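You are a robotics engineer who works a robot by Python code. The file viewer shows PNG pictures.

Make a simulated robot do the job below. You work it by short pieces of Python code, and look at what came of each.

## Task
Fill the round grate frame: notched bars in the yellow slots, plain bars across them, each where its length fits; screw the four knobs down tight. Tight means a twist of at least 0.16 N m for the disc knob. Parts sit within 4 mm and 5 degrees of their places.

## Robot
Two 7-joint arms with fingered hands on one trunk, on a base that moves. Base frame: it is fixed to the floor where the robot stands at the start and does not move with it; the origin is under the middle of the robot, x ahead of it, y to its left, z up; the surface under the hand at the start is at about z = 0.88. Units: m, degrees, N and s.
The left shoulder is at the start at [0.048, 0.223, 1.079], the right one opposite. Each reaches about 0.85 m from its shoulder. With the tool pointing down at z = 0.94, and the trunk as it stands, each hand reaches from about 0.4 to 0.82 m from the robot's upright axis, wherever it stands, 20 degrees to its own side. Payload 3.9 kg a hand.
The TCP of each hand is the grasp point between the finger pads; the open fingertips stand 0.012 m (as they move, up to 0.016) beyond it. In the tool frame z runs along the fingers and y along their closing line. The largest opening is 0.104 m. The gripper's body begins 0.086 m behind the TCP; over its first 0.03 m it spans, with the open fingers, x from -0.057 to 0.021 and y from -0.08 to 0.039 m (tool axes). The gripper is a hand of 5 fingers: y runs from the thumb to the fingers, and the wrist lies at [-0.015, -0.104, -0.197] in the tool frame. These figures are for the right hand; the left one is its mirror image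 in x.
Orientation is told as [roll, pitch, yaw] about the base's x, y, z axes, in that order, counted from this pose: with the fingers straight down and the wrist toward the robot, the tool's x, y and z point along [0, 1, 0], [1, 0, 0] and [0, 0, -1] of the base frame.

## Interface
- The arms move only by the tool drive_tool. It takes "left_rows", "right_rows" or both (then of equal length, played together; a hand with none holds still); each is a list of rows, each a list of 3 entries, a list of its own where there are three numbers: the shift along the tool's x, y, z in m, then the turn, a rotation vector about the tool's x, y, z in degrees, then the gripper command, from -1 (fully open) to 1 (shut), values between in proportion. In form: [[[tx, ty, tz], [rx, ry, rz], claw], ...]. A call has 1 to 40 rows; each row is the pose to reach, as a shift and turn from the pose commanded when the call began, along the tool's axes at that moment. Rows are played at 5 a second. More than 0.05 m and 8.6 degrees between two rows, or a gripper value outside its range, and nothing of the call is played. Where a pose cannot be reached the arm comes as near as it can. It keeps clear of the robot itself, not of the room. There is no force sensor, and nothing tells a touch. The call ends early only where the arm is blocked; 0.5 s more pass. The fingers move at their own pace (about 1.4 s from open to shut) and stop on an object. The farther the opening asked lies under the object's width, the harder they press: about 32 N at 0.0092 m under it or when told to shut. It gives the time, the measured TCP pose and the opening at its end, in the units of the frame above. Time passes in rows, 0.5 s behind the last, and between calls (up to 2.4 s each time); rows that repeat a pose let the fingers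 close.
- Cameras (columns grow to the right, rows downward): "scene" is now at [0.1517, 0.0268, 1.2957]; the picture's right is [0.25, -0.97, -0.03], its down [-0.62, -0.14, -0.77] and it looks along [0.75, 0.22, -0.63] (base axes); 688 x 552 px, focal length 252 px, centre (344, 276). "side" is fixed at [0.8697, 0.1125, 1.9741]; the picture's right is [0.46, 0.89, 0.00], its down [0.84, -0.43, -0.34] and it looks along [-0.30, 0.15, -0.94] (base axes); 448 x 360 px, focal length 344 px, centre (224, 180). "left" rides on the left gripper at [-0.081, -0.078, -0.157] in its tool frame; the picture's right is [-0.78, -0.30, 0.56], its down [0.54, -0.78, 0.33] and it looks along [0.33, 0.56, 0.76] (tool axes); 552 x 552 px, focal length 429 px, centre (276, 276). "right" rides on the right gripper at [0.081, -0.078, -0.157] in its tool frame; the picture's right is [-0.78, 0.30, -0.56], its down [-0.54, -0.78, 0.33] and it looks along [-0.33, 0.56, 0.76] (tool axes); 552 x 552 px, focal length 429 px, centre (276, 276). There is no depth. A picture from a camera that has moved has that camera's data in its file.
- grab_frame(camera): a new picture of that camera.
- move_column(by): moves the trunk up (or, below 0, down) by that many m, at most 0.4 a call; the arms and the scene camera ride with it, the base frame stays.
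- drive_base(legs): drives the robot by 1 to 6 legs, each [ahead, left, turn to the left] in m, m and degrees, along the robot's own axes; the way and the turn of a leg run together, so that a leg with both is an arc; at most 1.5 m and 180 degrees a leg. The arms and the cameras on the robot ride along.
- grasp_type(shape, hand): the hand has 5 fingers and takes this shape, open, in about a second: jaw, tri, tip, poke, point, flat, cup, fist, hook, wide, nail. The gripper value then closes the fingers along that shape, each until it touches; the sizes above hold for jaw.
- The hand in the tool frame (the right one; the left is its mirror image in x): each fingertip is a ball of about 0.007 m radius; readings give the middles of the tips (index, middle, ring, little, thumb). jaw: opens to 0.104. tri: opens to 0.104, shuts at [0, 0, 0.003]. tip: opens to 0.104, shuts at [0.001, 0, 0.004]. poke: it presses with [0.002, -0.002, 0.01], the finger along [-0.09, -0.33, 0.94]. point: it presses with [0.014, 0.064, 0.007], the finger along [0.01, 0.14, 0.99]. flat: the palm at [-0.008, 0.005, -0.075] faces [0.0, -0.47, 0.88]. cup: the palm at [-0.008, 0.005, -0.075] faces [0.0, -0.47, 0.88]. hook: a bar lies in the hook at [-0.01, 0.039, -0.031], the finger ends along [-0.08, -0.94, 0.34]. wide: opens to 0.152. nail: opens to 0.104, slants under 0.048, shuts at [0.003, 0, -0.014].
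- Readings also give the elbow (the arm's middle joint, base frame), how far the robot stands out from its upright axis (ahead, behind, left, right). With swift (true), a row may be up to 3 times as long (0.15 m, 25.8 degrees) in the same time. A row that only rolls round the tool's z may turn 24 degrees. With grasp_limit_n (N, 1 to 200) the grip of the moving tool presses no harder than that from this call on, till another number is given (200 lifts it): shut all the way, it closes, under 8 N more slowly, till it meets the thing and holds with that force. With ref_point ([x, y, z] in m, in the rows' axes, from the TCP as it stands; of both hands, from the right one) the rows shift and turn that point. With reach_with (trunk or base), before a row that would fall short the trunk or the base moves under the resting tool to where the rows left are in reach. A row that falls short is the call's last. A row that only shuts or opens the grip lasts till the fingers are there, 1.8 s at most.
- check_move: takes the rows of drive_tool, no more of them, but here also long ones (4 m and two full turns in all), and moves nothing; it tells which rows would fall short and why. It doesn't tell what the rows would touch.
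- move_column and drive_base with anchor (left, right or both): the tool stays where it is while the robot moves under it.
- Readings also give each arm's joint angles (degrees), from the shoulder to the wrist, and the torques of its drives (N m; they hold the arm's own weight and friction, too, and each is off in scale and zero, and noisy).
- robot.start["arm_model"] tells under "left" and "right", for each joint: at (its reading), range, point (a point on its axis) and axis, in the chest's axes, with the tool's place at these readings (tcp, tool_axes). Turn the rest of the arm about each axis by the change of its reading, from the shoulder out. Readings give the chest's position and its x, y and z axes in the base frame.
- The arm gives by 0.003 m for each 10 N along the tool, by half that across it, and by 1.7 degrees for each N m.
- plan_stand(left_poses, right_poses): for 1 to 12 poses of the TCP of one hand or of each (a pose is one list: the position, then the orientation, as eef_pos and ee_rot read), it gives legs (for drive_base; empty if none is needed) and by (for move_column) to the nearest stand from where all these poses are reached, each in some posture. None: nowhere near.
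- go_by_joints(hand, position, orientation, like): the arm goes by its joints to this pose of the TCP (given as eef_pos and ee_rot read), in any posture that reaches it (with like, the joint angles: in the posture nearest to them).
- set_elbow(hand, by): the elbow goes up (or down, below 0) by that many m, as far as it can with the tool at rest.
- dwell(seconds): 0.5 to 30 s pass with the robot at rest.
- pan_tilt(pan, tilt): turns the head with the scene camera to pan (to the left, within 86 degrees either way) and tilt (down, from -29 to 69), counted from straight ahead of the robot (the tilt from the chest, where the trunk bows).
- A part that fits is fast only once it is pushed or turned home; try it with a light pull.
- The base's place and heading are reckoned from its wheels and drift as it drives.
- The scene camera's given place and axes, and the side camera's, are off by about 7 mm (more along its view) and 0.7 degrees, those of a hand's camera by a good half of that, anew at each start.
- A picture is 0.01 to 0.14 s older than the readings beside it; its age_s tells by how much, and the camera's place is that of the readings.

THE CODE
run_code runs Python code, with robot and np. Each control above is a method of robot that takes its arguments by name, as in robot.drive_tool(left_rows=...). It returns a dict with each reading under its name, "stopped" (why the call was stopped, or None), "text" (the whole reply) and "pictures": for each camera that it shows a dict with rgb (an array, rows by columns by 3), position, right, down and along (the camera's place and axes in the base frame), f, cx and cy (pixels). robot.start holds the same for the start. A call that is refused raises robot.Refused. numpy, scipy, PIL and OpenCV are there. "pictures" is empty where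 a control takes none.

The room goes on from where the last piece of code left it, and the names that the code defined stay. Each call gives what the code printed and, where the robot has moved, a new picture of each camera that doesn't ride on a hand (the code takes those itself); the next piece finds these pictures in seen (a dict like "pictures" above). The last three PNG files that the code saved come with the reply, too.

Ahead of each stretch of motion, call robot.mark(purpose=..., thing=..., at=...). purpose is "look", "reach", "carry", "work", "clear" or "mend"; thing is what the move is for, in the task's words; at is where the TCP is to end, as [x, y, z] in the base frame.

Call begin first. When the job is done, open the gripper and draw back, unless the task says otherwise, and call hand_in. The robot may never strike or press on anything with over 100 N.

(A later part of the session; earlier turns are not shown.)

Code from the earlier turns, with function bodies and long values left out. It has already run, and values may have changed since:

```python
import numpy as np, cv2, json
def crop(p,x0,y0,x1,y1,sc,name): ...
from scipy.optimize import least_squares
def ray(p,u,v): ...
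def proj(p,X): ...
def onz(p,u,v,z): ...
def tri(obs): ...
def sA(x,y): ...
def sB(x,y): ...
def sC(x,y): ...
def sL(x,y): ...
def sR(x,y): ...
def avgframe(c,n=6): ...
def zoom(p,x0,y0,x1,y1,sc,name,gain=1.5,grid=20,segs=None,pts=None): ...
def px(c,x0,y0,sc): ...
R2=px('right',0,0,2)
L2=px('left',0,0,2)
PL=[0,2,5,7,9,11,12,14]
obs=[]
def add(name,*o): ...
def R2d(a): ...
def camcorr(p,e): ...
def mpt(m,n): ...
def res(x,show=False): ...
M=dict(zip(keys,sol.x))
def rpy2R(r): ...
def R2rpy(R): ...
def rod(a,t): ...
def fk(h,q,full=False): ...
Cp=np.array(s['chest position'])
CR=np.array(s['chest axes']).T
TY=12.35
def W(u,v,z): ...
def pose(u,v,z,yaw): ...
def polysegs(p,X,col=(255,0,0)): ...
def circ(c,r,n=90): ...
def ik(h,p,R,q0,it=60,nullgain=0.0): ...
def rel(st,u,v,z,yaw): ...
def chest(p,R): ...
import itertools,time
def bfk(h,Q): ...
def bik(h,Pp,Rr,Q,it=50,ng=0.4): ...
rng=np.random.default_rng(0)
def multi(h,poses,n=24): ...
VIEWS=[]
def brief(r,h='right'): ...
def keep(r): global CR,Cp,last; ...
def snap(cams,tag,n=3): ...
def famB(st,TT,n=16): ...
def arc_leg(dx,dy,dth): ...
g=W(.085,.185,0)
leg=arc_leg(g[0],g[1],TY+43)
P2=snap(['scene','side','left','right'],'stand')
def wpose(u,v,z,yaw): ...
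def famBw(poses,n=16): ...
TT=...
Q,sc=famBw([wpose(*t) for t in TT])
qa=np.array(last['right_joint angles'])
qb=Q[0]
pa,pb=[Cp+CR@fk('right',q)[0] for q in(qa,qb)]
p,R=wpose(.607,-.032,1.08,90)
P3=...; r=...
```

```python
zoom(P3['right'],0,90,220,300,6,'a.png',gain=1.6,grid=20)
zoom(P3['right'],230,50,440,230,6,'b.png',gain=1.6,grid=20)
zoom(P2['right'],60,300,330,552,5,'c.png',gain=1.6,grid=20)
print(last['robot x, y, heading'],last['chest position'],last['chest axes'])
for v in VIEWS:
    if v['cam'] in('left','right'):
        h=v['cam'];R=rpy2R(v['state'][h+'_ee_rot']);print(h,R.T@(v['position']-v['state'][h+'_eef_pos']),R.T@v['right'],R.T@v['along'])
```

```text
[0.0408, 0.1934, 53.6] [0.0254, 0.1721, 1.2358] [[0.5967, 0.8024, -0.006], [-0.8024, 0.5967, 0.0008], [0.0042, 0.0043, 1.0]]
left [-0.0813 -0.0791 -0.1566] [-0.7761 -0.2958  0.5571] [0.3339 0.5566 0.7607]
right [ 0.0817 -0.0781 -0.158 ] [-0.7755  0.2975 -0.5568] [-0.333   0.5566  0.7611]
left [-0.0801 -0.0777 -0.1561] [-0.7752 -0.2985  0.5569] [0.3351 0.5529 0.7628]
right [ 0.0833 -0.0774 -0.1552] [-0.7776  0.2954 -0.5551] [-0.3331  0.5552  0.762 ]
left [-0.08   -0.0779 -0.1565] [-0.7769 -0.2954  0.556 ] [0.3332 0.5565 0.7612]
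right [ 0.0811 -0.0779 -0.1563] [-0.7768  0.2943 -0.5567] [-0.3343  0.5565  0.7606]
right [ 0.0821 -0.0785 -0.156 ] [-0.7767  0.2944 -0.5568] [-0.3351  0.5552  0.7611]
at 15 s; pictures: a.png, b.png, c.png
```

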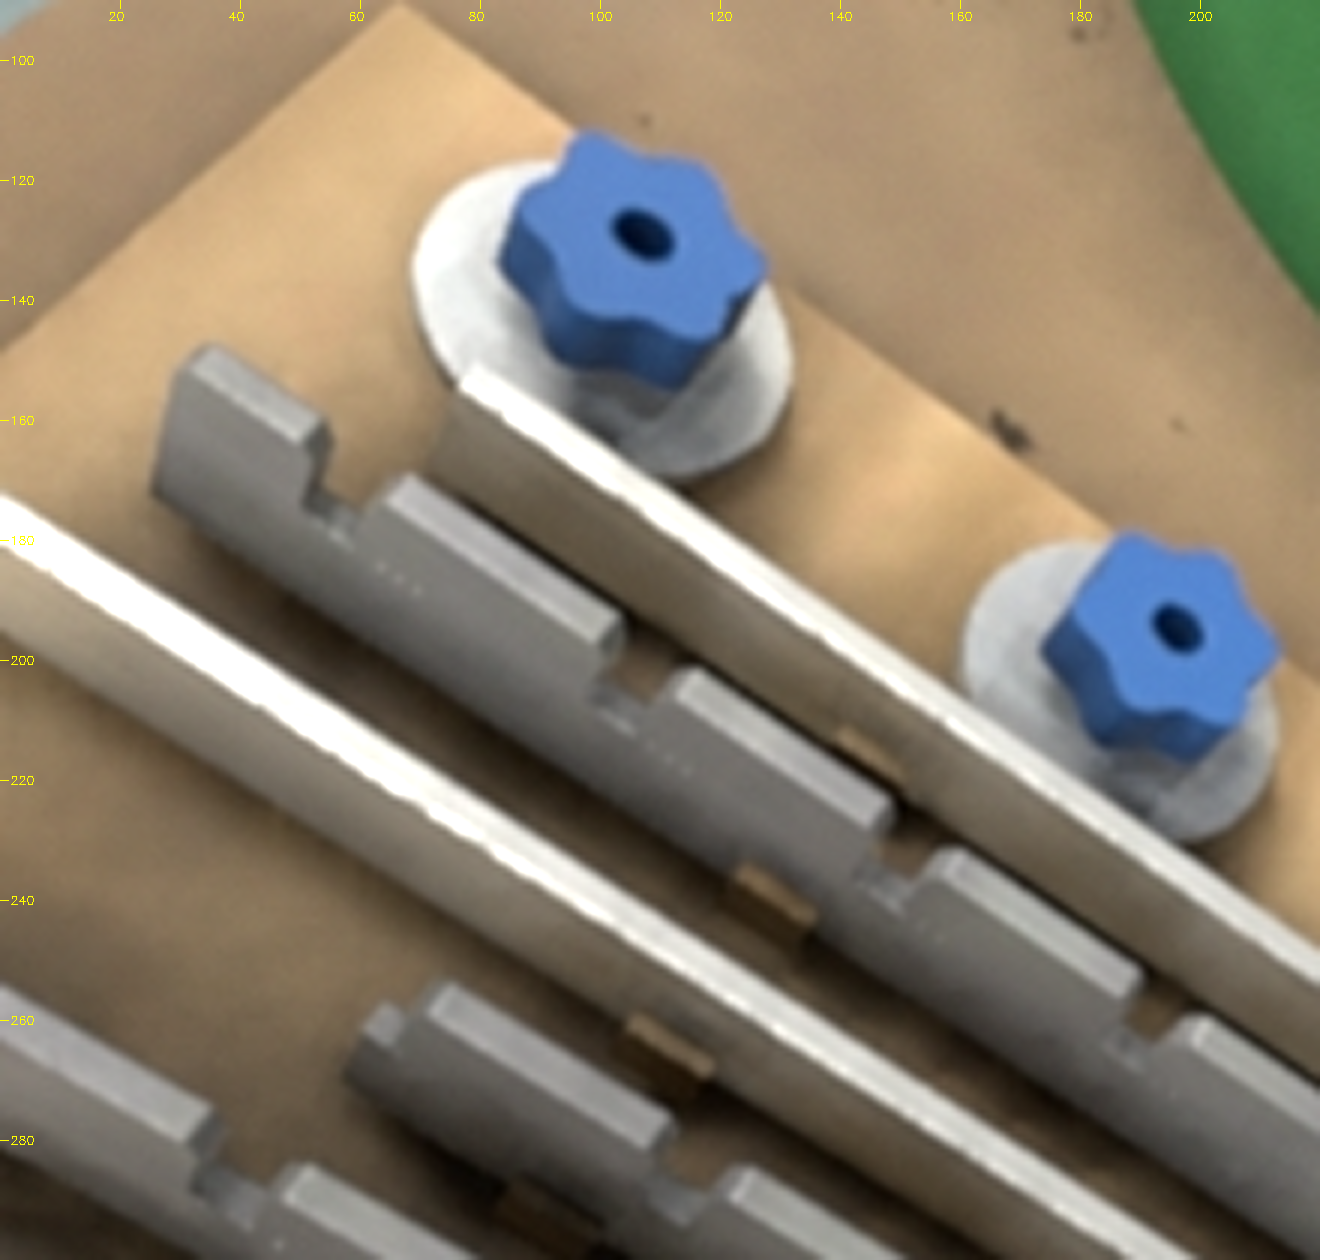

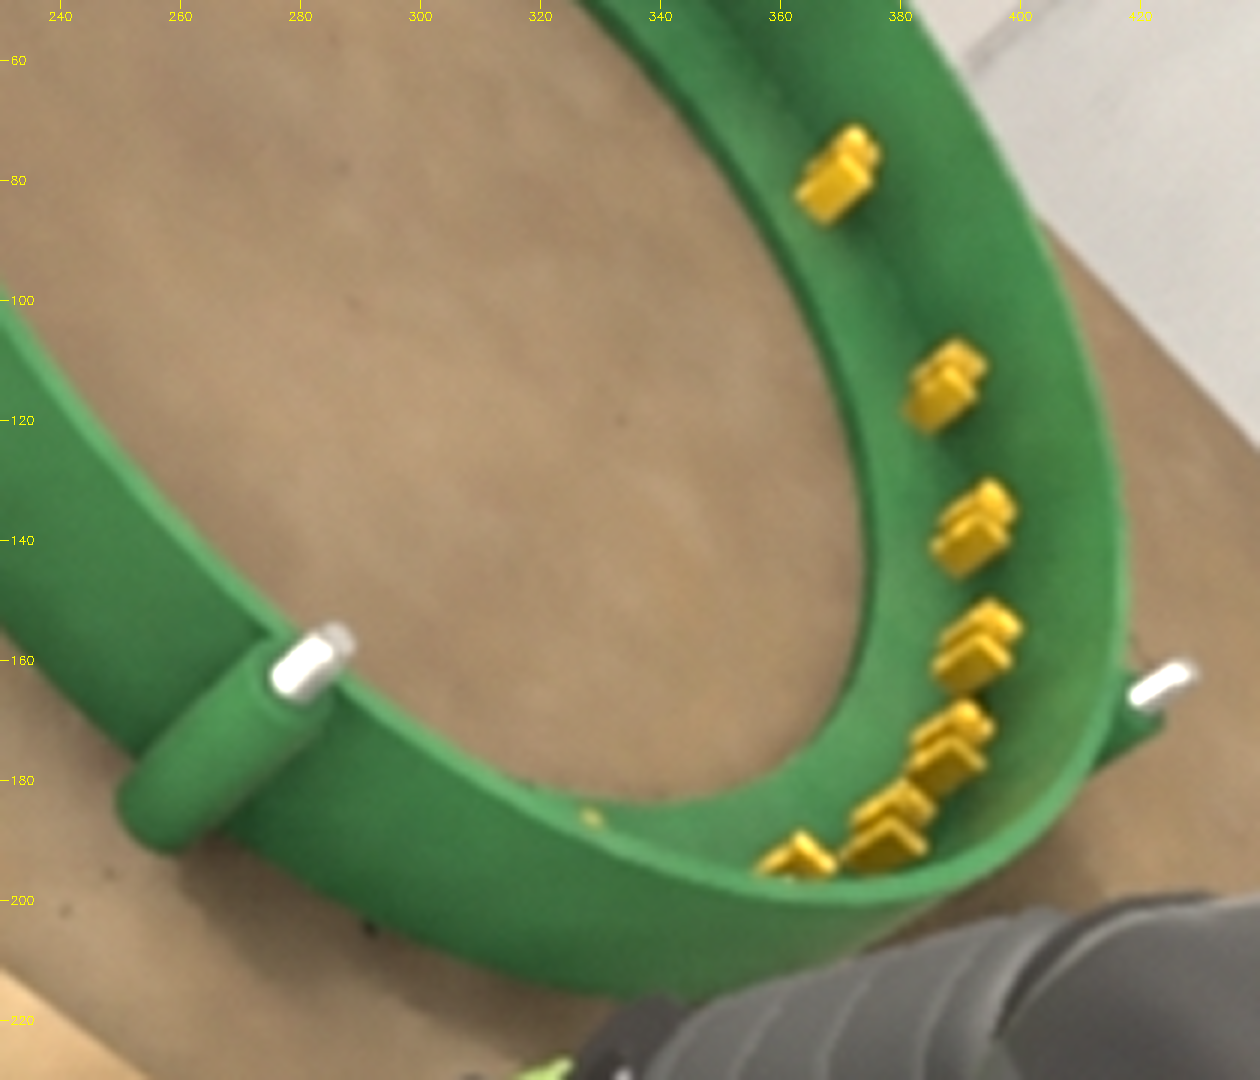

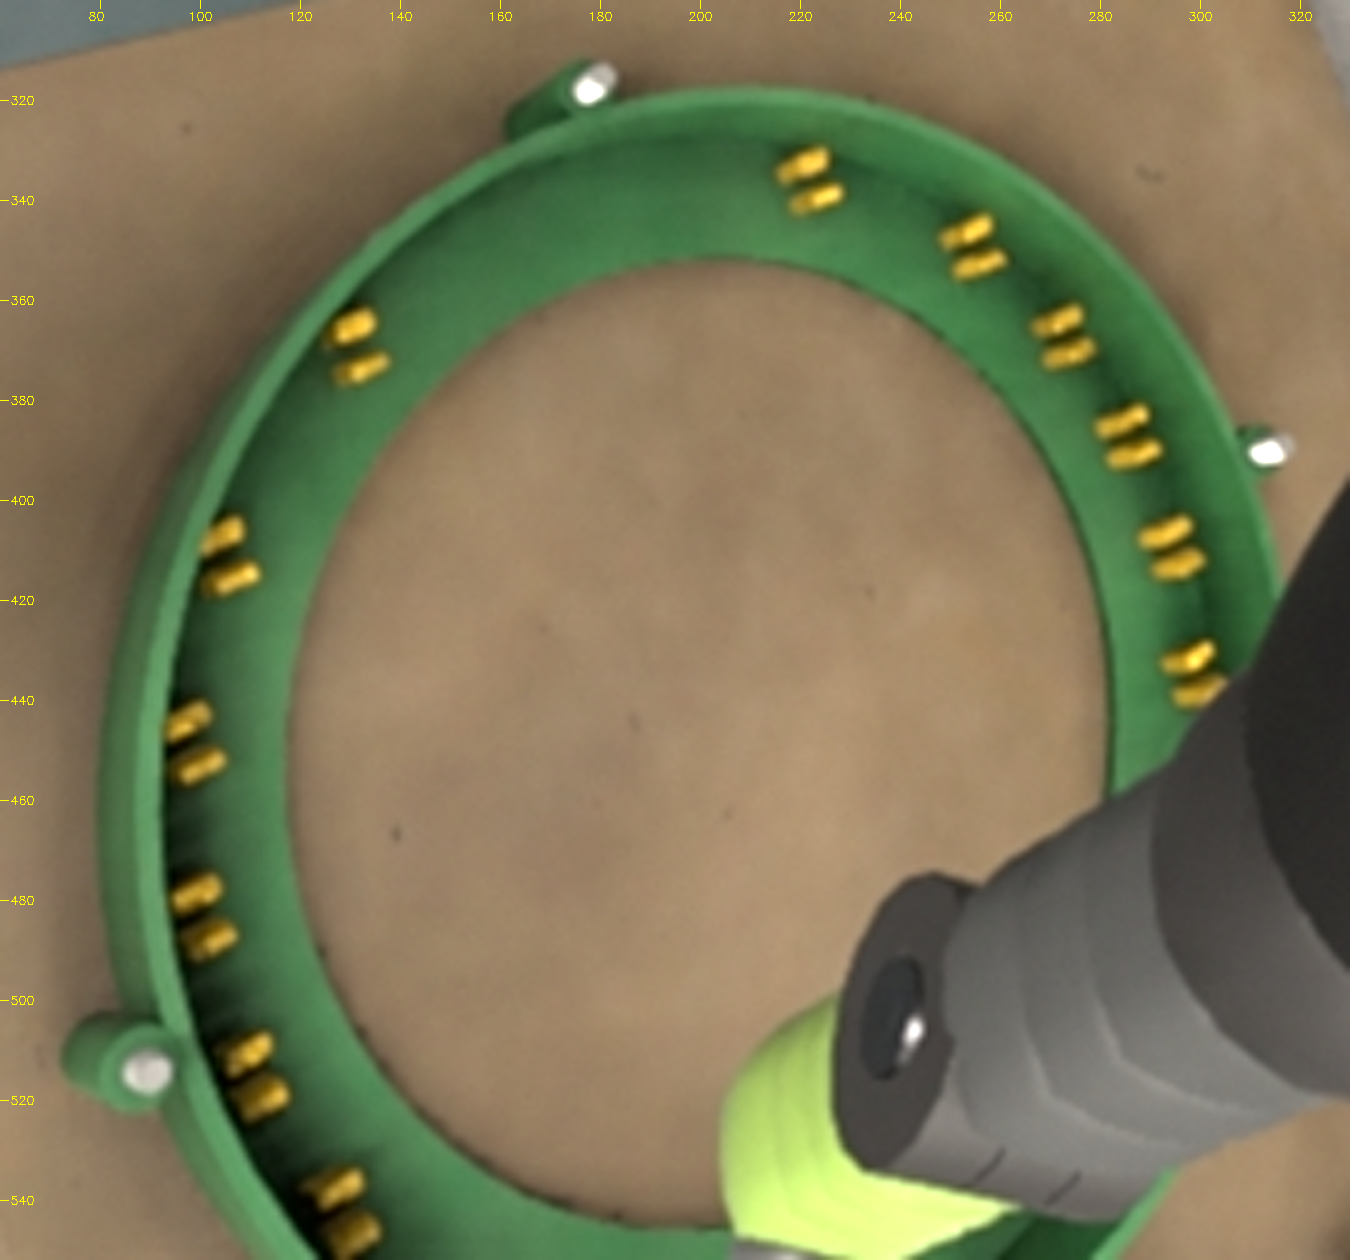

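```python
src=r'''
import numpy as np, cv2
from scipy.spatial.transform import Rotation as Rot
from scipy.ndimage import map_coordinates
SH=dict(th=.003,hP=.0216,hN=.030,pn=.04,tw=.0145,nw=.004,nd=.011,LP0=.172,LP1=.161,LP2=.140,LP3=.100,LN0=.172,LN1=.161,LN2=.140,LN3=.100,
 Ro=.180,Ri=.176,Hr=.048,Rl=.135,hl=.005,sg=.004,st=.004,sh=.016,sl=.005,su00=.168,su01=.167,su10=.160,su11=.156,su20=.142,su21=.133,su30=.108,su31=.092,
 rs=.187,rst=.004,Hs=.060,rb=.009,Hb=.045,rd=.028,hd=.002,hk=.024,hk0=.010,rh=.0045,rk=.0172,ak=.0016,tu=.1855,tv0=.2687,tv1=-.2294,tt=.010)
SK=list(SH);NS=len(SK)+1
def S(k):
    v=np.zeros(NS);v[SK.index(k)]=1;return v
ONE=np.zeros(NS);ONE[-1]=1;Z=np.zeros(NS)
def V3(*a): return np.stack([x if isinstance(x,np.ndarray) else x*ONE for x in a])
# classes: 0 table 1 tray 2 plain 3 notched 4 green 5 yellow 6 blue 7 disc 8 stud
def boxedges(lo,hi,top=True,bot=True,vert=True):
    c=lambda i,j,k:np.stack([(lo,hi)[i][0],(lo,hi)[j][1],(lo,hi)[k][2]]);E=[]
    for k in ([1] if top else [])+([0] if bot else []):
        E+=[(c(0,0,k),c(1,0,k)),(c(0,1,k),c(1,1,k)),(c(0,0,k),c(0,1,k)),(c(1,0,k),c(1,1,k))]
    if vert: E+=[(c(i,j,0),c(i,j,1)) for i in(0,1) for j in(0,1)]
    return E
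def shape(kind,lv=0):
    B=[];Cy=[];E=[];Ci=[];Sil=[];star=False
    th=S('th')
    if kind=='P':
        L=S(f'LP{lv}');b=(V3(-L,-th,0),V3(L,th,S('hP')));B.append(b+(2,));E+=boxedges(*b)
    if kind=='N':
        L=S(f'LN{lv}');h=S('hN');h0=h-S('nd');b=(V3(-L,-th,0),V3(L,th,h0));B.append(b+(3,));E+=boxedges(*b,top=False)
        n=[3,3,3,2][lv]
        for j in range(-n,n+1):
            c=j*S('pn');w=S('pn')/2-S('nw')
            b=(V3(c-w,-th,h0),V3(c+w,th,h-.002*ONE));B.append(b+(3,))
            for sx in(-1,1):
                for sy in(-1,1):E.append((V3(c+sx*w,sy*th,h0),V3(c+sx*w,sy*th,h-.002*ONE)))
            b=(V3(c-S('tw'),-th,h-.002*ONE),V3(c+S('tw'),th,h));B.append(b+(3,));E+=boxedges(*b,bot=False,vert=False)
        if lv<2:
            for sg in(-1,1):
                a=4*S('pn')-S('tw');b=(V3(a if sg>0 else -L,-th,h0),V3(L if sg>0 else -a,th,h));B.append(b+(3,));E+=boxedges(*b,bot=False,vert=False)
    if kind=='tray':
        b=(V3(-S('tu'),S('tv1'),-S('tt')),V3(S('tu'),S('tv0'),0));B.append(b+(1,));E+=boxedges(*b,bot=False,vert=False)
    if kind=='ring':
        Cy+=[(Z,Z,S('Ri'),S('Ro'),Z,S('Hr'),4),(Z,Z,S('Rl'),S('Ri'),Z,S('hl'),4)]
        Ci+=[(Z,Z,S('Ro'),S('Hr')),(Z,Z,S('Ri'),S('Hr')),(Z,Z,S('Ro'),Z),(Z,Z,S('Rl'),S('hl')),(Z,Z,S('Rl'),Z)]
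        for a,b in[(1,0),(0,1),(-1,0),(0,-1)]:
            x,y=a*S('rs'),b*S('rs');Cy+=[(x,y,Z,S('rb'),Z,S('Hb'),4),(x,y,Z,S('rst'),S('Hb'),S('Hs'),8)]
            Ci+=[(x,y,S('rst'),S('Hs')),(x,y,S('rst'),S('Hb')),(x,y,S('rb'),S('Hb')),(x,y,S('rb'),Z)];Sil+=[(x,y,S('rb'),Z,S('Hb')),(x,y,S('rst'),S('Hb'),S('Hs'))]
        for k in range(4):
            for sv in(-1,1):
                for su in(-1,1):
                    for o in(0,1):
                        v=sv*((k+.5)*S('pn')+(2*o-1)*(S('sg')+S('st')/2));u=su*S(f'su{k}{o}')
                        b=(V3(u-S('sl'),v-S('st')/2,S('hl')),V3(u+S('sl'),v+S('st')/2,S('hl')+S('sh')));B.append(b+(5,));E+=boxedges(*b)
    if kind=='knob':
        Cy+=[(Z,Z,Z,S('rd'),Z,S('hd'),7),(Z,Z,S('rh'),S('rk'),S('hk0'),S('hk'),6)];Ci+=[(Z,Z,S('rd'),S('hd')),(Z,Z,S('rd'),Z),(Z,Z,S('rh'),S('hk'))];star=True
    return dict(B=B,Cy=Cy,E=E,Ci=Ci,Sil=Sil,star=star)
_sc={}
def getshape(k):
    if k not in _sc:_sc[k]=shape(*k)
    return _sc[k]
def T6(e):
    T=np.eye(4);T[:3,3]=e[:3];a,b,c=np.radians(e[3:]);ca,sa,cb,sb,cc,sc=np.cos(a),np.sin(a),np.cos(b),np.sin(b),np.cos(c),np.sin(c)
    T[:3,:3]=[[cc*cb,cc*sb*sa-sc*ca,cc*sb*ca+sc*sa],[sc*cb,sc*sb*sa+cc*ca,sc*sb*ca-cc*sa],[-sb,cb*sa,cb*ca]];return T
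def toe(T): return np.r_[T[:3,3],Rot.from_matrix(T[:3,:3]).as_euler('xyz',degrees=True)]
def camT(p):
    B=np.stack([p['right'],p['down'],p['along']],1);U,_,Vt=np.linalg.svd(B);T=np.eye(4);T[:3,:3]=U@Vt;T[:3,3]=p['position'];return T
class Model:
    def __init__(s):
        s.val={};s.mu={};s.sd={};s.obj={};s.views=[]
        s.add('shape',[SH[k] for k in SK],[.004]*len(SK))
    def add(s,n,v,sd,mu=None): s.val[n]=np.array(v,float);s.mu[n]=np.array(v if mu is None else mu,float);s.sd[n]=np.array(sd,float)*np.ones(len(v))
    def addobj(s,n,kind,parent,e,sd,mu=None): s.obj[n]=(kind,parent);s.add(n,e,sd,mu)
    def sh(s,k): return s.val['shape'][SK.index(k)]
    def pose(s,n,v=None):
        if n=='world':return np.eye(4)
        if n=='tool':return s.tool(v)
        return s.pose(s.obj[n][1],v)@T6(s.val[n])
    def tool(s,v): return T6(s.val[v['odo']])@v['Ttool']@T6(s.val[v['tid']])
    def cam(s,v):
        if v['cam']=='side':return v['T']@T6(s.val['m_side'])
        if v['cam']=='right':return s.tool(v)@s.MOUNT@T6(s.val['m_right'])
        return T6(s.val[v['odo']])@v['T']@T6(s.val[v['id']])@T6(s.val['m_'+v['cam']])
    def pic(s,v):
        T=s.cam(v);q=dict(v);q['position']=T[:3,3];q['right'],q['down'],q['along']=T[:3,:3].T;return q
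    def cast(s,v,D):
        o0=s.cam(v)[:3,3];sv=np.r_[s.val['shape'],1];n=len(D)
        zt=s.val['ring'][2]
        best=np.where(D[:,2]<-1e-3,(zt-o0[2])/np.minimum(D[:,2],-1e-3),9.);cl=np.zeros(n,int);top=np.ones(n,bool)
        for nm in v['objs']:
            T=s.pose(nm,v);o=T[:3,:3].T@(o0-T[:3,3]);d=D@T[:3,:3];d=np.where(np.abs(d)<1e-9,1e-9,d);G=getshape(s.obj[nm][0]);inv=1/d
            for lo,hi,c in G['B']:
                a=(lo@sv-o)*inv;b=(hi@sv-o)*inv;tn=np.minimum(a,b);t0=tn.max(1);t1=np.maximum(a,b).min(1)
                m=(t0<=t1)&(t0>0)&(t0<best);best[m]=t0[m];cl[m]=c;top[m]=tn[m].argmax(1)==2
            for cy in G['Cy']:
                x,y,r0,r1,z0,z1=[q@sv for q in cy[:6]];oo=o[:2]-[x,y]
                t=(z1-o[2])*inv[:,2];rr=np.linalg.norm(oo+t[:,None]*d[:,:2],axis=1);m=(rr>=r0)&(rr<=r1)&(t>0)&(t<best);best[m]=t[m];cl[m]=cy[6];top[m]=True
                A=(d[:,:2]**2).sum(1);Bq=d[:,:2]@oo
                for r,sg in((r1,-1),(r0,1)):
                    if r<=0:continue
                    ds=Bq**2-A*(oo@oo-r*r);t=(-Bq+sg*np.sqrt(np.maximum(ds,0)))/A;z=o[2]+t*d[:,2]
                    m=(ds>0)&(z>=z0)&(z<=z1)&(t>0)&(t<best);best[m]=t[m];cl[m]=cy[6];top[m]=False
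        for a,b,r in v.get('caps',[]):
            for f in np.linspace(0,1,max(2,int(np.linalg.norm(b-a)/r*2.5)+1)):
                c=a+(b-a)*f-o0;t=D@c;m=(c@c-t*t<r*r)&(t>0)&(t-r<best);cl[m]=-1;best[m]=0
        return best,cl,top
    def rays(s,v,uv):
        D=np.c_[(uv-[v['cx'],v['cy']])/v['f'],np.ones(len(uv))]@s.cam(v)[:3,:3].T;return D/np.linalg.norm(D,axis=1)[:,None]
    def prj(s,v,X,Tc=None):
        T=s.cam(v) if Tc is None else Tc;d=(X-T[:3,3])@T[:3,:3];return d[:,:2]/np.maximum(d[:,2:],1e-3)*v['f']+[v['cx'],v['cy']]
    def samples(s,v,step=4,objs=None):
        sv=np.r_[s.val['shape'],1];Tc=s.cam(v);out=[];H,Wd=v['rgb'].shape[:2]
        for nm in (objs or v['objs']):
            T=s.pose(nm,v);G=getshape(s.obj[nm][0]);Tl=np.linalg.inv(T)@Tc;pr=lambda X:s.prj(v,X,Tl);A=[];Tn=[];fl=[]
            E=list(G['E'])
            for x,y,r,z0,z1 in G['Sil']:
                c=Tl[:2,3]-[x@sv,y@sv];a0=np.arctan2(c[1],c[0]);da=np.arccos(min(1,(r@sv)/np.linalg.norm(c)))
                for a in(a0+da,a0-da):E.append((V3(x+np.cos(a)*r,y+np.sin(a)*r,z0),V3(x+np.cos(a)*r,y+np.sin(a)*r,z1)))
            for a,b in E:
                uv=pr(np.stack([a@sv,b@sv]));l=np.linalg.norm(uv[1]-uv[0])
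                if l<2.5:continue
                l=min(l,1500);n=max(1,int((l-3)/step));mg=min(.5,2.5/l)
                for f in mg+(1-2*mg)*(np.arange(n)+.5)/n:A.append(a+(b-a)*f);Tn.append((b-a)@sv);fl.append(0)
            for x,y,r,z in G['Ci']:
                dist=np.linalg.norm(Tl[:3,3]-[x@sv,y@sv,z@sv]);l=2*np.pi*(r@sv)*v['f']/dist
                if l<14:continue
                for a in np.linspace(0,2*np.pi,max(8,int(l/step)),endpoint=False):A.append(V3(x+np.cos(a)*r,y+np.sin(a)*r,z));Tn.append([-np.sin(a),np.cos(a),0]);fl.append(2 if r is not None and np.array_equal(r,S('rh')) else 0)
            if G['star'] and v['f']/np.linalg.norm(Tl[:3,3])>600:
                for a in np.linspace(0,2*np.pi,48,endpoint=False):
                    r=S('rk')+np.cos(6*a)*S('ak');dr=-6*np.sin(6*a)*s.sh('ak');A.append(V3(np.cos(a)*r,np.sin(a)*r,S('hk')));rr=r@sv;Tn.append([dr*np.cos(a)-rr*np.sin(a),dr*np.sin(a)+rr*np.cos(a),0]);fl.append(1)
            if not A:continue
            A=np.array(A);Tn=np.array(Tn,float);Tn/=np.linalg.norm(Tn,axis=1)[:,None];X=A@sv;uv=pr(X);tg=pr(X+1e-4*Tn)-uv;tg/=np.linalg.norm(tg,axis=1)[:,None]+1e-12
            m=(uv[:,0]>6)&(uv[:,1]>6)&(uv[:,0]<Wd-6)&(uv[:,1]<H-6)
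            if v.get('mask') is not None:m[m]=~v['mask'][uv[m,1].astype(int),uv[m,0].astype(int)]
            if m.any():out.append(dict(obj=nm,A=A[m],uv=uv[m],tg=tg[m],Xw=X[m]@T[:3,:3].T+T[:3,3],fl=np.array(fl)[m],Xl=X[m],cl=Tl[:3,3],pc=pr(np.array([[0,0,s.sh('hk')]]))[0]))
        if not out:return []
        uv=np.concatenate([o['uv'] for o in out]);tg=np.concatenate([o['tg'] for o in out]);Xw=np.concatenate([o['Xw'] for o in out]);nr=np.c_[-tg[:,1],tg[:,0]];n=len(uv)
        t,cl,top=s.cast(v,s.rays(v,np.concatenate([uv+k*nr for k in(0,-.6,.6,-2,2)])));t=t.reshape(5,n);cl=cl.reshape(5,n);top=top.reshape(5,n)
        dist=np.linalg.norm(Xw-Tc[:3,3],axis=1);i0=0
        for o in out:
            sl=slice(i0,i0+len(o['uv']));i0=sl.stop;o['nr']=nr[sl];o['vis']=(t[0,sl]>dist[sl]-np.where(o['fl']==1,.006,.0012))&(cl[:,sl]>=0).all(0);o['c']=cl[1:,sl];o['top']=top[1:,sl]
        return out
    def measure(s,v,rad=3.,step=4,objs=None,thr=3.):
        im=v['rgb'].astype(np.float32);ms=[];ds=np.arange(-rad-1,rad+1.01,.25)
        for o in s.samples(v,step,objs):
            n=len(o['uv']);w=np.zeros((n,3));wt=np.ones(n)
            for i in np.where(o['vis'])[0]:
                a,b,a2,b2=o['c'][:,i];ta,tb=o['top'][:2,i]
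                if o['fl'][i]:
                    sg=np.sign(o['nr'][i]@(o['uv'][i]-o['pc']))
                    if o['fl'][i]==2:w[i]=np.array([0,.3,.7])*sg
                    elif o['Xl'][i,:2]@o['cl'][:2]<-.25*np.linalg.norm(o['Xl'][i,:2])*np.linalg.norm(o['cl'][:2]):w[i]=np.array([.7,0,-.7])*sg
                    continue
                if a==b and ta==tb:continue
                if (a2!=a or b2!=b) and max(a,b)!=5 and max(a,b)!=8:wt[i]=.5
                sg=1
                if a>b or (a==b and ta):a,b,ta,tb,sg=b,a,tb,ta,-1
                if b==6:continue
                if a==b:
                    if a in(2,3):w[i]=np.array([.33,.33,.33])*sg
                    elif a==4 and abs(o['Xl'][i,2]-s.sh('Hr'))<1e-4:w[i]=np.array([.4,.4,.2])*sg;wt[i]=.7
                    continue
                if b==1:
                    if tb:w[i]=np.array([.5,.4,.1])*sg;wt[i]=.5
                elif b in(2,3,7):
                    if a in(2,3):
                        if ta!=tb:w[i]=np.array([.33,.33,.33])*sg*(1 if tb else -1)
                    elif a==4:w[i]=np.array([.3,-.5,.7])*sg
                    elif tb:w[i]=np.array([-.3,0,.9])*sg
                    else:w[i]=np.array([-.7,0,1.])*sg;wt[i]*=.6
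                elif b==4:w[i]=(np.array([-.7,.7,0]) if a<2 else np.array([-.3,.5,-.7]))*sg
                elif b==5:
                    w[i]=(np.array([.8,-.5,-.2]) if a==4 else np.array([.7,0,-.7]))*sg;wt[i]=.6
                elif b==8:w[i]=np.array([0,0,1.])*sg;wt[i]=.6
            k=np.where(np.abs(w).sum(1)>0)[0]
            if not len(k):continue
            pts=o['uv'][k,None,None]+ds[None,:,None,None]*o['nr'][k,None,None]+np.array([-1.2,0,1.2])[None,None,:,None]*o['tg'][k,None,None]-.5
            pf=sum(map_coordinates(im[...,c],[pts[...,1],pts[...,0]],order=1,mode='nearest').mean(2)*w[k,c,None] for c in range(3))
            g=(pf[:,4:]-pf[:,:-4]);g=(g[:,:-2]+g[:,1:-1]+g[:,2:])/3;dd=ds[3:-3]
            j=(g*np.exp(-dd**2/(2*rad*rad))).argmax(1);ar=np.arange(len(k))
            for _ in range(4):
                j=np.clip(j,1,len(dd)-2);j=j+np.where(g[ar,j+1]>g[ar,j],1,np.where(g[ar,j-1]>g[ar,j],-1,0))
            ok=(j>0)&(j<len(dd)-1);j=np.clip(j,1,len(dd)-2);g0,g1,g2=g[ar,j-1],g[ar,j],g[ar,j+1]
            ok&=(g1>thr)&(g1>=g0)&(g1>=g2);off=dd[j]+.25*.5*(g0-g2)/np.minimum(g0-2*g1+g2,-1e-6)
            k=k[ok]
            if len(k):ms.append(dict(obj=o['obj'],A=o['A'][k],nr=o['nr'][k],uv=o['uv'][k]+off[ok,None]*o['nr'][k],w=wt[k]*np.minimum(1,np.sqrt(g1[ok]/12))))
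        v['ms']=ms
    def vres(s,v):
        sv=np.r_[s.val['shape'],1];Tc=s.cam(v);r=[]
        for m in v.get('ms',[]):
            Tl=np.linalg.solve(s.pose(m['obj'],v),Tc);r.append(((s.prj(v,m['A']@sv,Tl)-m['uv'])*m['nr']).sum(1))
        return np.concatenate(r) if r else np.zeros(0)
    def deps(s,v):
        d={'shape','m_'+v['cam']}
        if v['cam']!='side':d|={v['odo'],v['tid'] if v['cam']=='right' else v['id']}
        for m in v.get('ms',[]):
            n=m['obj']
            while n in s.obj:d.add(n);n=s.obj[n][1]
            if n=='tool':d|={v['tid'],v['odo']}
        return d
    def solve(s,views,free=None,it=3,sig=.6,c=.6):
        dep=[s.deps(v) for v in views];names=sorted(set().union(*dep))
        if free is not None:names=[n for n in names if free(n)]
        idx={};N=0
        for n in names:idx[n]=N;N+=len(s.val[n])
        for _ in range(it):
            H=np.zeros((N,N));g=np.zeros(N)
            for n in names:
                i=idx[n]+np.arange(len(s.val[n]));H[i,i]+=1/s.sd[n]**2;g[i]+=(s.val[n]-s.mu[n])/s.sd[n]**2
            for v,d in zip(views,dep):
                r=s.vres(v)
                if not len(r):continue
                w=np.concatenate([m['w'] for m in v['ms']])/sig*v.get('wt',1)/np.sqrt(1+(r/c)**2);cols=[];J=[]
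                for n in d:
                    if n not in idx:continue
                    for j in range(len(s.val[n])):
                        if s.sd[n][j]<2e-6:continue
                        h=1e-5 if (n=='shape' or j<3) else 1e-3;s.val[n][j]+=h;J.append((s.vres(v)-r)/h*w);s.val[n][j]-=h;cols.append(idx[n]+j)
                if not cols:continue
                J=np.array(J);H[np.ix_(cols,cols)]+=J@J.T;g[cols]+=J@(r*w)
            sc=1/np.sqrt(np.diag(H));Hi=np.linalg.inv(H*sc[:,None]*sc)*sc[:,None]*sc;dx=-Hi@g
            for n in names:s.val[n]+=dx[idx[n]:idx[n]+len(s.val[n])]
        s.err={n:np.sqrt(np.diag(Hi))[idx[n]:idx[n]+len(s.val[n])] for n in names}
'''
open('fit.py','w').write(src)
import importlib,fit;importlib.reload(fit);from fit import *
print('ok')
```

```text
ok
at 15 s; pictures: none, as the robot has not moved
```

```python
LV={0:2,1:1,2:0,3:3,4:1,5:0,6:3,7:2,8:2,9:1,10:0,11:3,12:3,13:2,14:1,15:0}
FX=1e-6
def newmodel():
    m=Model()
    Bm=np.array([[-0.7765,0.2955,-0.5565],[0,0,0],[-0.334,0.5558,0.7612]]);Bm[1]=np.cross(Bm[2],Bm[0]);U,_,Vt=np.linalg.svd(Bm.T)
    m.MOUNT=np.eye(4);m.MOUNT[:3,:3]=U@Vt;m.MOUNT[:3,3]=[.0815,-.078,-.1566]
    for c in['scene','side','left','right']:
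        k=1 if c in('scene','side') else .6
        m.add('m_'+c,[M[f'{c}{j}']*(0 if c=='right' else 1) for j in range(6)],k*np.array([.005,.005,.009,.45,.45,.45])*(3 if c=='side' else 1),mu=np.zeros(6))
    m.add('odoA',np.zeros(6),[.01,.01,FX,FX,FX,1]);m.add('odoB',np.zeros(6),FX)
    m.addobj('ring',('ring',0),'world',[M['fx'],M['fy'],M['tz']-.01,0,0,M['fyaw']],[.05,.05,.05,.05,.05,5])
    m.addobj('tray',('tray',0),'world',[M['tx'],M['ty'],M['tz'],0,0,M['tyaw']],[.05,.05,.05,.05,.05,5])
    for i in range(16): m.addobj(f'b{i}',('P' if i in PL else 'N',LV[i]),'tray',[0,(7.5-i)*M['pitch'],0,0,0,0],[.002,.002,FX,1.,FX,.3])
    for i in range(4): m.addobj(f'k{i}',('knob',0),'tray',[M[f'ku{i}'],M[f'kv{i}'],0,0,0,0],[.003,.003,FX,FX,FX,30])
    return m
m=newmodel()
def polymask(pl,sc=2,flip=False):
    a=np.zeros((552,552),np.uint8);cv2.fillPoly(a,[np.round(np.array(pl)/sc).astype(np.int32)],1);return (a[:,::-1] if flip else a)>0
OPEN=[(1104,520),(920,385),(830,385),(660,425),(560,490),(560,545),(615,585),(690,615),(745,620),(740,700),(680,740),(620,820),(600,880),(540,925),(460,945),(400,1030),(400,1104),(600,1104),(720,1035),(930,955),(990,1104),(1104,1104)]
def capsules(st):
    cp=np.array(st['chest position']);cr=np.array(st['chest axes']).T;cs=[]
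    for h in('left','right'):
        p,R,pts,_=fk(h,st[h+'_joint angles'],True);w=pts@cr.T+cp;p=np.array(st[h+'_eef_pos']);R=rpy2R(st[h+'_ee_rot']);sx=1 if h=='right' else -1;t=lambda x,y,z:p+R@[sx*x,y,z]
        cs+=[(w[0],w[1],.075),(w[1],w[3],.075),(w[3],w[5],.06),(w[5],t(-.015,-.01,-.09),.05),(t(-.015,.02,-.075),t(-.015,.02,-.05),.045),(t(.081,-.078,-.157),w[5],.027)]
        for f in st[h+'_fingertips'][:2]:cs.append((p+R@f,t(sx*f[0],.035,-.06),.013))
        cs.append((p+R@st[h+'_fingertips'][4],t(0,-.04,-.07),.016))
    return cs
BARS=[f'b{i}' for i in range(16)];KN=[f'k{i}' for i in range(4)]
CUR=['ring','tray']+BARS+KN
def addview(p,odo='odoB',objs=None,mask=None):
    v=p;v['odo']=odo;v['T']=camT(p);v['objs']=list(objs or CUR);v['id']=f"v_{p['tag']}_{p['cam']}";v['tid']='t_'+p['tag']
    if p['cam']=='right':
        v['Ttool']=v['T']@np.linalg.inv(m.MOUNT);m.add(v['tid'],np.zeros(6),[.0006]*3+[.1]*3)
    elif p['cam']!='side':m.add(v['id'],np.zeros(6),[.0008]*3+[.12]*3)
    if p['cam'] in('left','right'):v['mask']=polymask(OPEN,flip=p['cam']=='left') if mask is None else mask
    else:v['caps']=capsules(p['state'])
    m.views.append(v);return v
V={}
for p in VIEWS:
    if (p['tag'],p['cam']) in[('stand','left')]:continue
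    V[p['tag'],p['cam']]=addview(p,'odoA' if p['tag'] in('start','up') else 'odoB')
def show(v,x0,y0,x1,y1,sc,name,gain=1.5,meas=False,objs=None):
    sg=[]
    for o in m.samples(v,max(1.5,12/sc),objs):
        for uv,tg in zip(o['uv'][o['vis']],o['tg'][o['vis']]): sg.append((uv-tg*2./sc,uv+tg*2./sc,(255,0,0)))
    zoom(v,x0,y0,x1,y1,sc,name,gain=gain,grid=20 if sc>3 else 50,segs=sg)
# point start: add the new picks
Ra=px('right',0,90,6);Rb=px('right',230,50,6);Rd=px('right',60,300,5)
pts=[(('start',c),n,u,v) for n,c,u,v in obs if not(n==('F',10))]
def ap(key,n,q):pts.append((key,n,q[1],q[2]))
k=('over6','right')
for n,q in[(('k',0),Ra(643,236)),(('k',1),Ra(1178,629)),(('k',2),R2(546,503)),(('k',3),R2(680,601)),(('N',0),Ra(470,375)),(('F',0),R2(667,661)),(('N',1),Ra(200,355)),(('t',0),Ra(403,3)),(('t',1),R2(723,619)),(('s',0),Rb(337,637)),(('s',3),Rb(1187,668)),(('s',2),R2(718,17))]:ap(k,n,q)
k=('stand','right')
for n,q in[(('s',1),Rd(149,1071)),(('s',2),Rd(602,74)),(('s',3),Rd(1280,447))]:ap(k,n,q)
k=('up','left')
for n,q in[(('k',0),L2(955,706)),(('k',1),L2(854,604)),(('k',2),L2(770,519)),(('k',3),L2(700,448)),(('s',0),L2(696,631)),(('s',1),L2(643,1045)),(('s',2),L2(349,945)),(('s',3),L2(422,622))]:ap(k,n,q)
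def P3d(n):
    k,i=n
    if k in('F','N','Nb'):
        t='P' if i in PL else 'N';return (m.pose(f'b{i}')@[m.sh(f'L{t}{LV[i]}')*(1 if k=='F' else -1),0,0 if k=='Nb' else m.sh('h'+t),1])[:3]
    if k=='k':return (m.pose(f'k{i}')@[0,0,m.sh('hk'),1])[:3]
    if k=='t':return (m.pose('tray')@[m.sh('tu')*(1 if i==1 else -1),m.sh('tv1' if i==2 else 'tv0'),0,1])[:3]
    a=np.radians(-90-90*i);return (m.pose('ring')@[m.sh('rs')*np.cos(a),m.sh('rs')*np.sin(a),m.sh('Hs'),1])[:3]
m.val['shape'][SK.index('Hs')]=.057
fr=['m_scene','m_side','m_left','m_right','odoA','ring','tray','shape']+KN
sl=[(n,j) for n in fr for j in range(len(m.val[n])) if m.sd[n][j]>2e-6 and (n!='shape' or SK[j] in('hP','hN','hk','rs','tu','tv0','tv1','LP0','LP1','LP2','LP3','LN0','LN1'))]
def rr(x):
    for (n,j),a in zip(sl,x):m.val[n][j]=a
    Tc={k:m.cam(v) for k,v in V.items()}
    return np.r_[np.concatenate([(m.prj(V[k],P3d(n)[None],Tc[k])[0]-[u,v])/.7 for k,n,u,v in pts]),[(m.val[n][j]-m.mu[n][j])/m.sd[n][j] for n,j in sl]]
so=least_squares(rr,[m.val[n][j] for n,j in sl],loss='soft_l1',x_scale='jac',max_nfev=15);e=rr(so.x)
for i,p in enumerate(pts):
    if np.abs(e[2*i:2*i+2]).max()>1.6:print(p[:2],e[2*i:2*i+2]*.7)
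for n in fr[:7]:print(n,m.val[n])
show(V['over6','right'],0,0,450,552,2.5,'a.png');show(V['stand','right'],60,300,330,552,4,'b.png');show(V['over6','scene'],200,200,570,370,4,'c.png')
```

```text
(('start', 'right'), ('N', 10)) [ 0.553  -2.2486]
(('start', 'scene'), ('N', 15)) [1.2287 2.3453]
(('start', 'scene'), ('Nb', 15)) [1.2873 1.7083]
(('start', 'left'), ('s', 1)) [-1.9578  0.5521]
(('over6', 'right'), ('N', 0)) [-0.0277 -1.6352]
(('over6', 'right'), ('s', 0)) [-1.2925  0.3915]
(('over6', 'right'), ('s', 2)) [ 1.4969 -0.4882]
m_scene [ 0.0015  0.0055 -0.0036  0.2147 -0.712  -0.0348]
m_side [-0.0254 -0.0014 -0.0031 -0.1077  0.3696  1.8103]
m_left [ 0.0001 -0.     -0.0085 -0.265   0.3946 -0.2814]
m_right [-0.     -0.0042  0.012  -0.087   0.0076  0.4898]
odoA [-0.0074  0.0056  0.      0.      0.     -2.0848]
ring [ 0.5173  0.5513  0.8811 -0.0124 -0.0109 10.2925]
tray [ 0.6044  0.0397  0.8919 -0.0734  0.1756 10.5358]
Traceback (most recent call last):
  File "code18", line 76, in <module>
    show(V['over6','right'],0,0,450,552,2.5,'a.png');show(V['stand','right'],60,300,330,552,4,'b.png');show(V['over6','scene'],200,200,570,370,4,'c.png')
    ~~~~^^^^^^^^^^^^^^^^^^^^^^^^^^^^^^^^^^^^^^^^^^^^
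  File "code18", line 47, in show
    zoom(v,x0,y0,x1,y1,sc,name,gain=gain,grid=20 if sc>3 else 50,segs=sg)
    ~~~~^^^^^^^^^^^^^^^^^^^^^^^^^^^^^^^^^^^^^^^^^^^^^^^^^^^^^^^^^^^^^^^^^
  File "code4", line 13, in zoom
    X=(x-x0)*sc;cv2.line(im,(X,0),(X,8),(255,255,0),1);cv2.putText(im,str(x),(X-12,20),0,0.4,(255,255,0),1)
                ~~~~~~~~^^^^^^^^^^^^^^^^^^^^^^^^^^^^^^
cv2.error: OpenCV(4.12.0) :-1: error: (-5:Bad argument) in function 'line'
> Overload resolution failed:
>  - Can't parse 'pt1'. Sequence item with index 0 has a wrong type
>  - Can't parse 'pt1'. Sequence item with index 0 has a wrong type
at 15 s; pictures: none, as the robot has not moved
```

```python
def show(v,x0,y0,x1,y1,sc,name,gain=1.5,objs=None):
    sg=[]
    for o in m.samples(v,max(1.5,10/sc),objs):
        for uv,tg in zip(o['uv'][o['vis']],o['tg'][o['vis']]): sg.append((uv-tg*1.5/sc,uv+tg*1.5/sc,(255,0,0)))
    zoom(v,x0,y0,x1,y1,int(sc),name,gain=gain,grid=20 if sc>3 else 50,segs=sg)
m.sd['m_side']=np.array([.05,.05,.05,3,3,3.])
vs=[v for k,v in V.items() if k not in[('stand','side'),('over6','side')]]
t0=time.time()
for rad in(4,3,2.5,2):
    for v in vs:m.measure(v,rad=rad*(1 if v['cam'] in('left','right') else .7),step=5 if v['cam'] in('left','right') else 3)
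    m.solve(vs,it=2,c=rad/4)
    print(rad,[(len(m.vres(v)),round(float(np.median(np.abs(m.vres(v)))),2)) for v in vs],round(time.time()-t0))
def report(names):
    for n in names:
        if n=='shape':print({k:round(float(x)*1000,1) for k,x in zip(SK,m.val[n])})
        else:print(n,np.round(m.val[n]*[1e3,1e3,1e3,1,1,1],2),'+-',np.round(m.err[n]*[1e3,1e3,1e3,1,1,1],2) if n in m.err else '')
report(['shape','m_scene','m_left','m_right','odoA','ring','tray']+BARS+KN+[n for n in m.val if n[:2] in('t_','v_')])
show(V['over6','right'],0,0,450,552,3,'a.png');show(V['stand','right'],60,300,330,552,4,'b.png');show(V['over6','scene'],200,200,570,370,4,'c.png')
```

```text
4 [(1640, 0.18), (1690, 0.25), (1321, 0.16), (1612, 0.11), (1464, 0.17), (1389, 0.17), (1357, 0.18), (706, 0.15), (349, 0.2), (1339, 0.14), (1815, 0.17)] 16
3 [(1716, 0.15), (1735, 0.25), (1403, 0.15), (1666, 0.11), (1462, 0.16), (1400, 0.14), (1342, 0.16), (745, 0.15), (394, 0.17), (1355, 0.13), (1858, 0.17)] 30
2.5 [(1708, 0.15), (1761, 0.24), (1396, 0.14), (1659, 0.11), (1456, 0.16), (1417, 0.14), (1364, 0.16), (739, 0.15), (408, 0.16), (1358, 0.13), (1938, 0.17)] 48
2 [(1683, 0.15), (1724, 0.25), (1374, 0.13), (1644, 0.1), (1451, 0.15), (1442, 0.14), (1374, 0.15), (730, 0.14), (412, 0.15), (1376, 0.13), (1889, 0.17)] 67
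{'th': 2.7, 'hP': 18.9, 'hN': 29.1, 'pn': 40.0, 'tw': 15.3, 'nw': 3.8, 'nd': 11.1, 'LP0': 172.9, 'LP1': 162.3, 'LP2': 140.7, 'LP3': 100.3, 'LN0': 170.3, 'LN1': 160.3, 'LN2': 139.9, 'LN3': 98.5, 'Ro': 180.3, 'Ri': 175.0, 'Hr': 44.8, 'Rl': 135.1, 'hl': 4.5, 'sg': 3.4, 'st': 5.2, 'sh': 16.9, 'sl': 5.0, 'su00': 160.3, 'su01': 160.2, 'su10': 150.1, 'su11': 150.0, 'su20': 128.7, 'su21': 128.2, 'su30': 108.0, 'su31': 90.0, 'rs': 187.4, 'rst': 3.5, 'Hs': 56.3, 'rb': 8.6, 'Hb': 44.7, 'rd': 26.0, 'hd': 1.0, 'hk': 21.1, 'hk0': 10.0, 'rh': 3.7, 'rk': 15.3, 'ak': -1.2, 'tu': 183.9, 'tv0': 268.7, 'tv1': -229.0, 'tt': 10.0}
m_scene [-0.1   3.93 -4.77  0.13 -0.62  0.08] +- [1.21 1.92 2.   0.08 0.1  0.09]
m_left [ -0.62  -0.69 -10.8   -0.26   0.32  -0.02] +- [1.45 1.35 2.38 0.11 0.1  0.12]
m_right [-1.43 -4.6   9.39 -0.17  0.14  0.31] +- [1.68 1.05 2.07 0.08 0.08 0.09]
odoA [-4.25 -1.72  0.    0.    0.   -1.65] +- [1.24 1.09 0.   0.   0.   0.08]
ring [517.19 549.5  882.26  -0.03  -0.01  10.53] +- [0.91 0.89 2.6  0.04 0.04 0.11]
tray [604.72  37.16 896.35   0.03   0.01  10.73] +- [1.   1.01 2.58 0.04 0.04 0.11]
b0 [  0.39 206.15   0.    -1.98   0.     0.13] +- [0.36 0.55 0.   0.35 0.   0.05]
b1 [  0.09 177.89   0.    -2.67   0.     0.08] +- [0.22 0.54 0.   0.36 0.   0.05]
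b2 [  0.35 151.53   0.    -0.8    0.     0.11] +- [0.52 0.53 0.   0.51 0.   0.04]
b3 [  0.16 124.34   0.     0.16   0.     0.06] +- [0.22 0.54 0.   0.45 0.   0.06]
b4 [ 0.15 96.75  0.    0.12  0.    0.03] +- [0.2  0.49 0.   0.21 0.   0.04]
b5 [ 0.59 68.98  0.   -0.61  0.    0.09] +- [0.58 0.48 0.   0.21 0.   0.04]
b6 [ 0.38 41.25  0.   -0.7   0.    0.03] +- [0.23 0.49 0.   0.25 0.   0.05]
b7 [ 1.1  12.76  0.   -3.82  0.    0.07] +- [0.34 0.49 0.   0.43 0.   0.04]
b8 [  0.71 -13.4    0.     0.28   0.     0.03] +- [0.24 0.52 0.   0.46 0.   0.05]
b9 [  1.09 -41.98   0.    -2.7    0.     0.05] +- [0.36 0.52 0.   0.67 0.   0.05]
b10 [ -5.25 -68.79   0.    -0.47   0.     0.  ] +- [0.22 0.53 0.   0.46 0.   0.05]
b11 [  1.26 -96.28   0.    -0.32   0.     0.07] +- [0.44 0.55 0.   0.71 0.   0.08]
b12 [   1.27 -123.64    0.      0.34    0.      0.07] +- [0.48 0.56 0.   0.74 0.   0.08]
b13 [   0.79 -151.22    0.      0.08    0.      0.02] +- [0.22 0.6  0.   0.59 0.   0.07]
b14 [   1.19 -178.93    0.     -0.15    0.      0.05] +- [0.5  0.6  0.   0.74 0.   0.06]
b15 [   0.72 -206.08    0.      0.34    0.      0.03] +- [0.27 0.64 0.   0.59 0.   0.07]
k0 [-134.65  241.18    0.      0.      0.      0.37] +- [0.25 0.58 0.   0.   0.   0.97]
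k1 [-44.57 241.3    0.     0.     0.     0.58] +- [0.18 0.57 0.   0.   0.   1.11]
k2 [ 45.6  241.48   0.     0.     0.     0.45] +- [0.19 0.57 0.   0.   0.   1.42]
k3 [135.75 241.61   0.     0.     0.    -0.9 ] +- [0.28 0.58 0.   0.   0.   1.94]
v_start_scene [-0.12  0.03  0.07  0.02 -0.04 -0.05] +- [0.62 0.63 0.56 0.07 0.07 0.07]
v_start_left [-0.19 -0.09  0.16 -0.09  0.    0.07] +- [0.62 0.62 0.59 0.08 0.09 0.08]
t_start [0.21 0.03 1.02 0.01 0.02 0.13] +- [0.48 0.49 0.37 0.07 0.07 0.06]
v_up_scene [-0.06 -0.05 -0.46  0.   -0.04  0.02] +- [0.62 0.67 0.58 0.08 0.07 0.07]
v_up_left [ 0.15  0.04 -0.4   0.04  0.06 -0.08] +- [0.63 0.62 0.59 0.08 0.09 0.08]
t_up [-0.23  0.2  -0.69 -0.03 -0.05 -0.04] +- [0.48 0.5  0.41 0.07 0.07 0.06]
v_stand_scene [ 0.16  0.06  0.23 -0.01  0.01  0.04] +- [0.69 0.68 0.58 0.08 0.08 0.08]
t_stand [ 0.19 -0.01  0.01  0.02  0.05 -0.05] +- [0.56 0.56 0.51 0.08 0.08 0.08]
v_over6_scene [0.02 0.06 0.12 0.   0.02 0.  ] +- [0.68 0.66 0.55 0.07 0.07 0.07]
t_over6 [-0.06 -0.03 -0.28  0.01 -0.03  0.02] +- [0.58 0.58 0.42 0.07 0.07 0.07]
at 15 s; pictures: a.png, b.png, c.png
```

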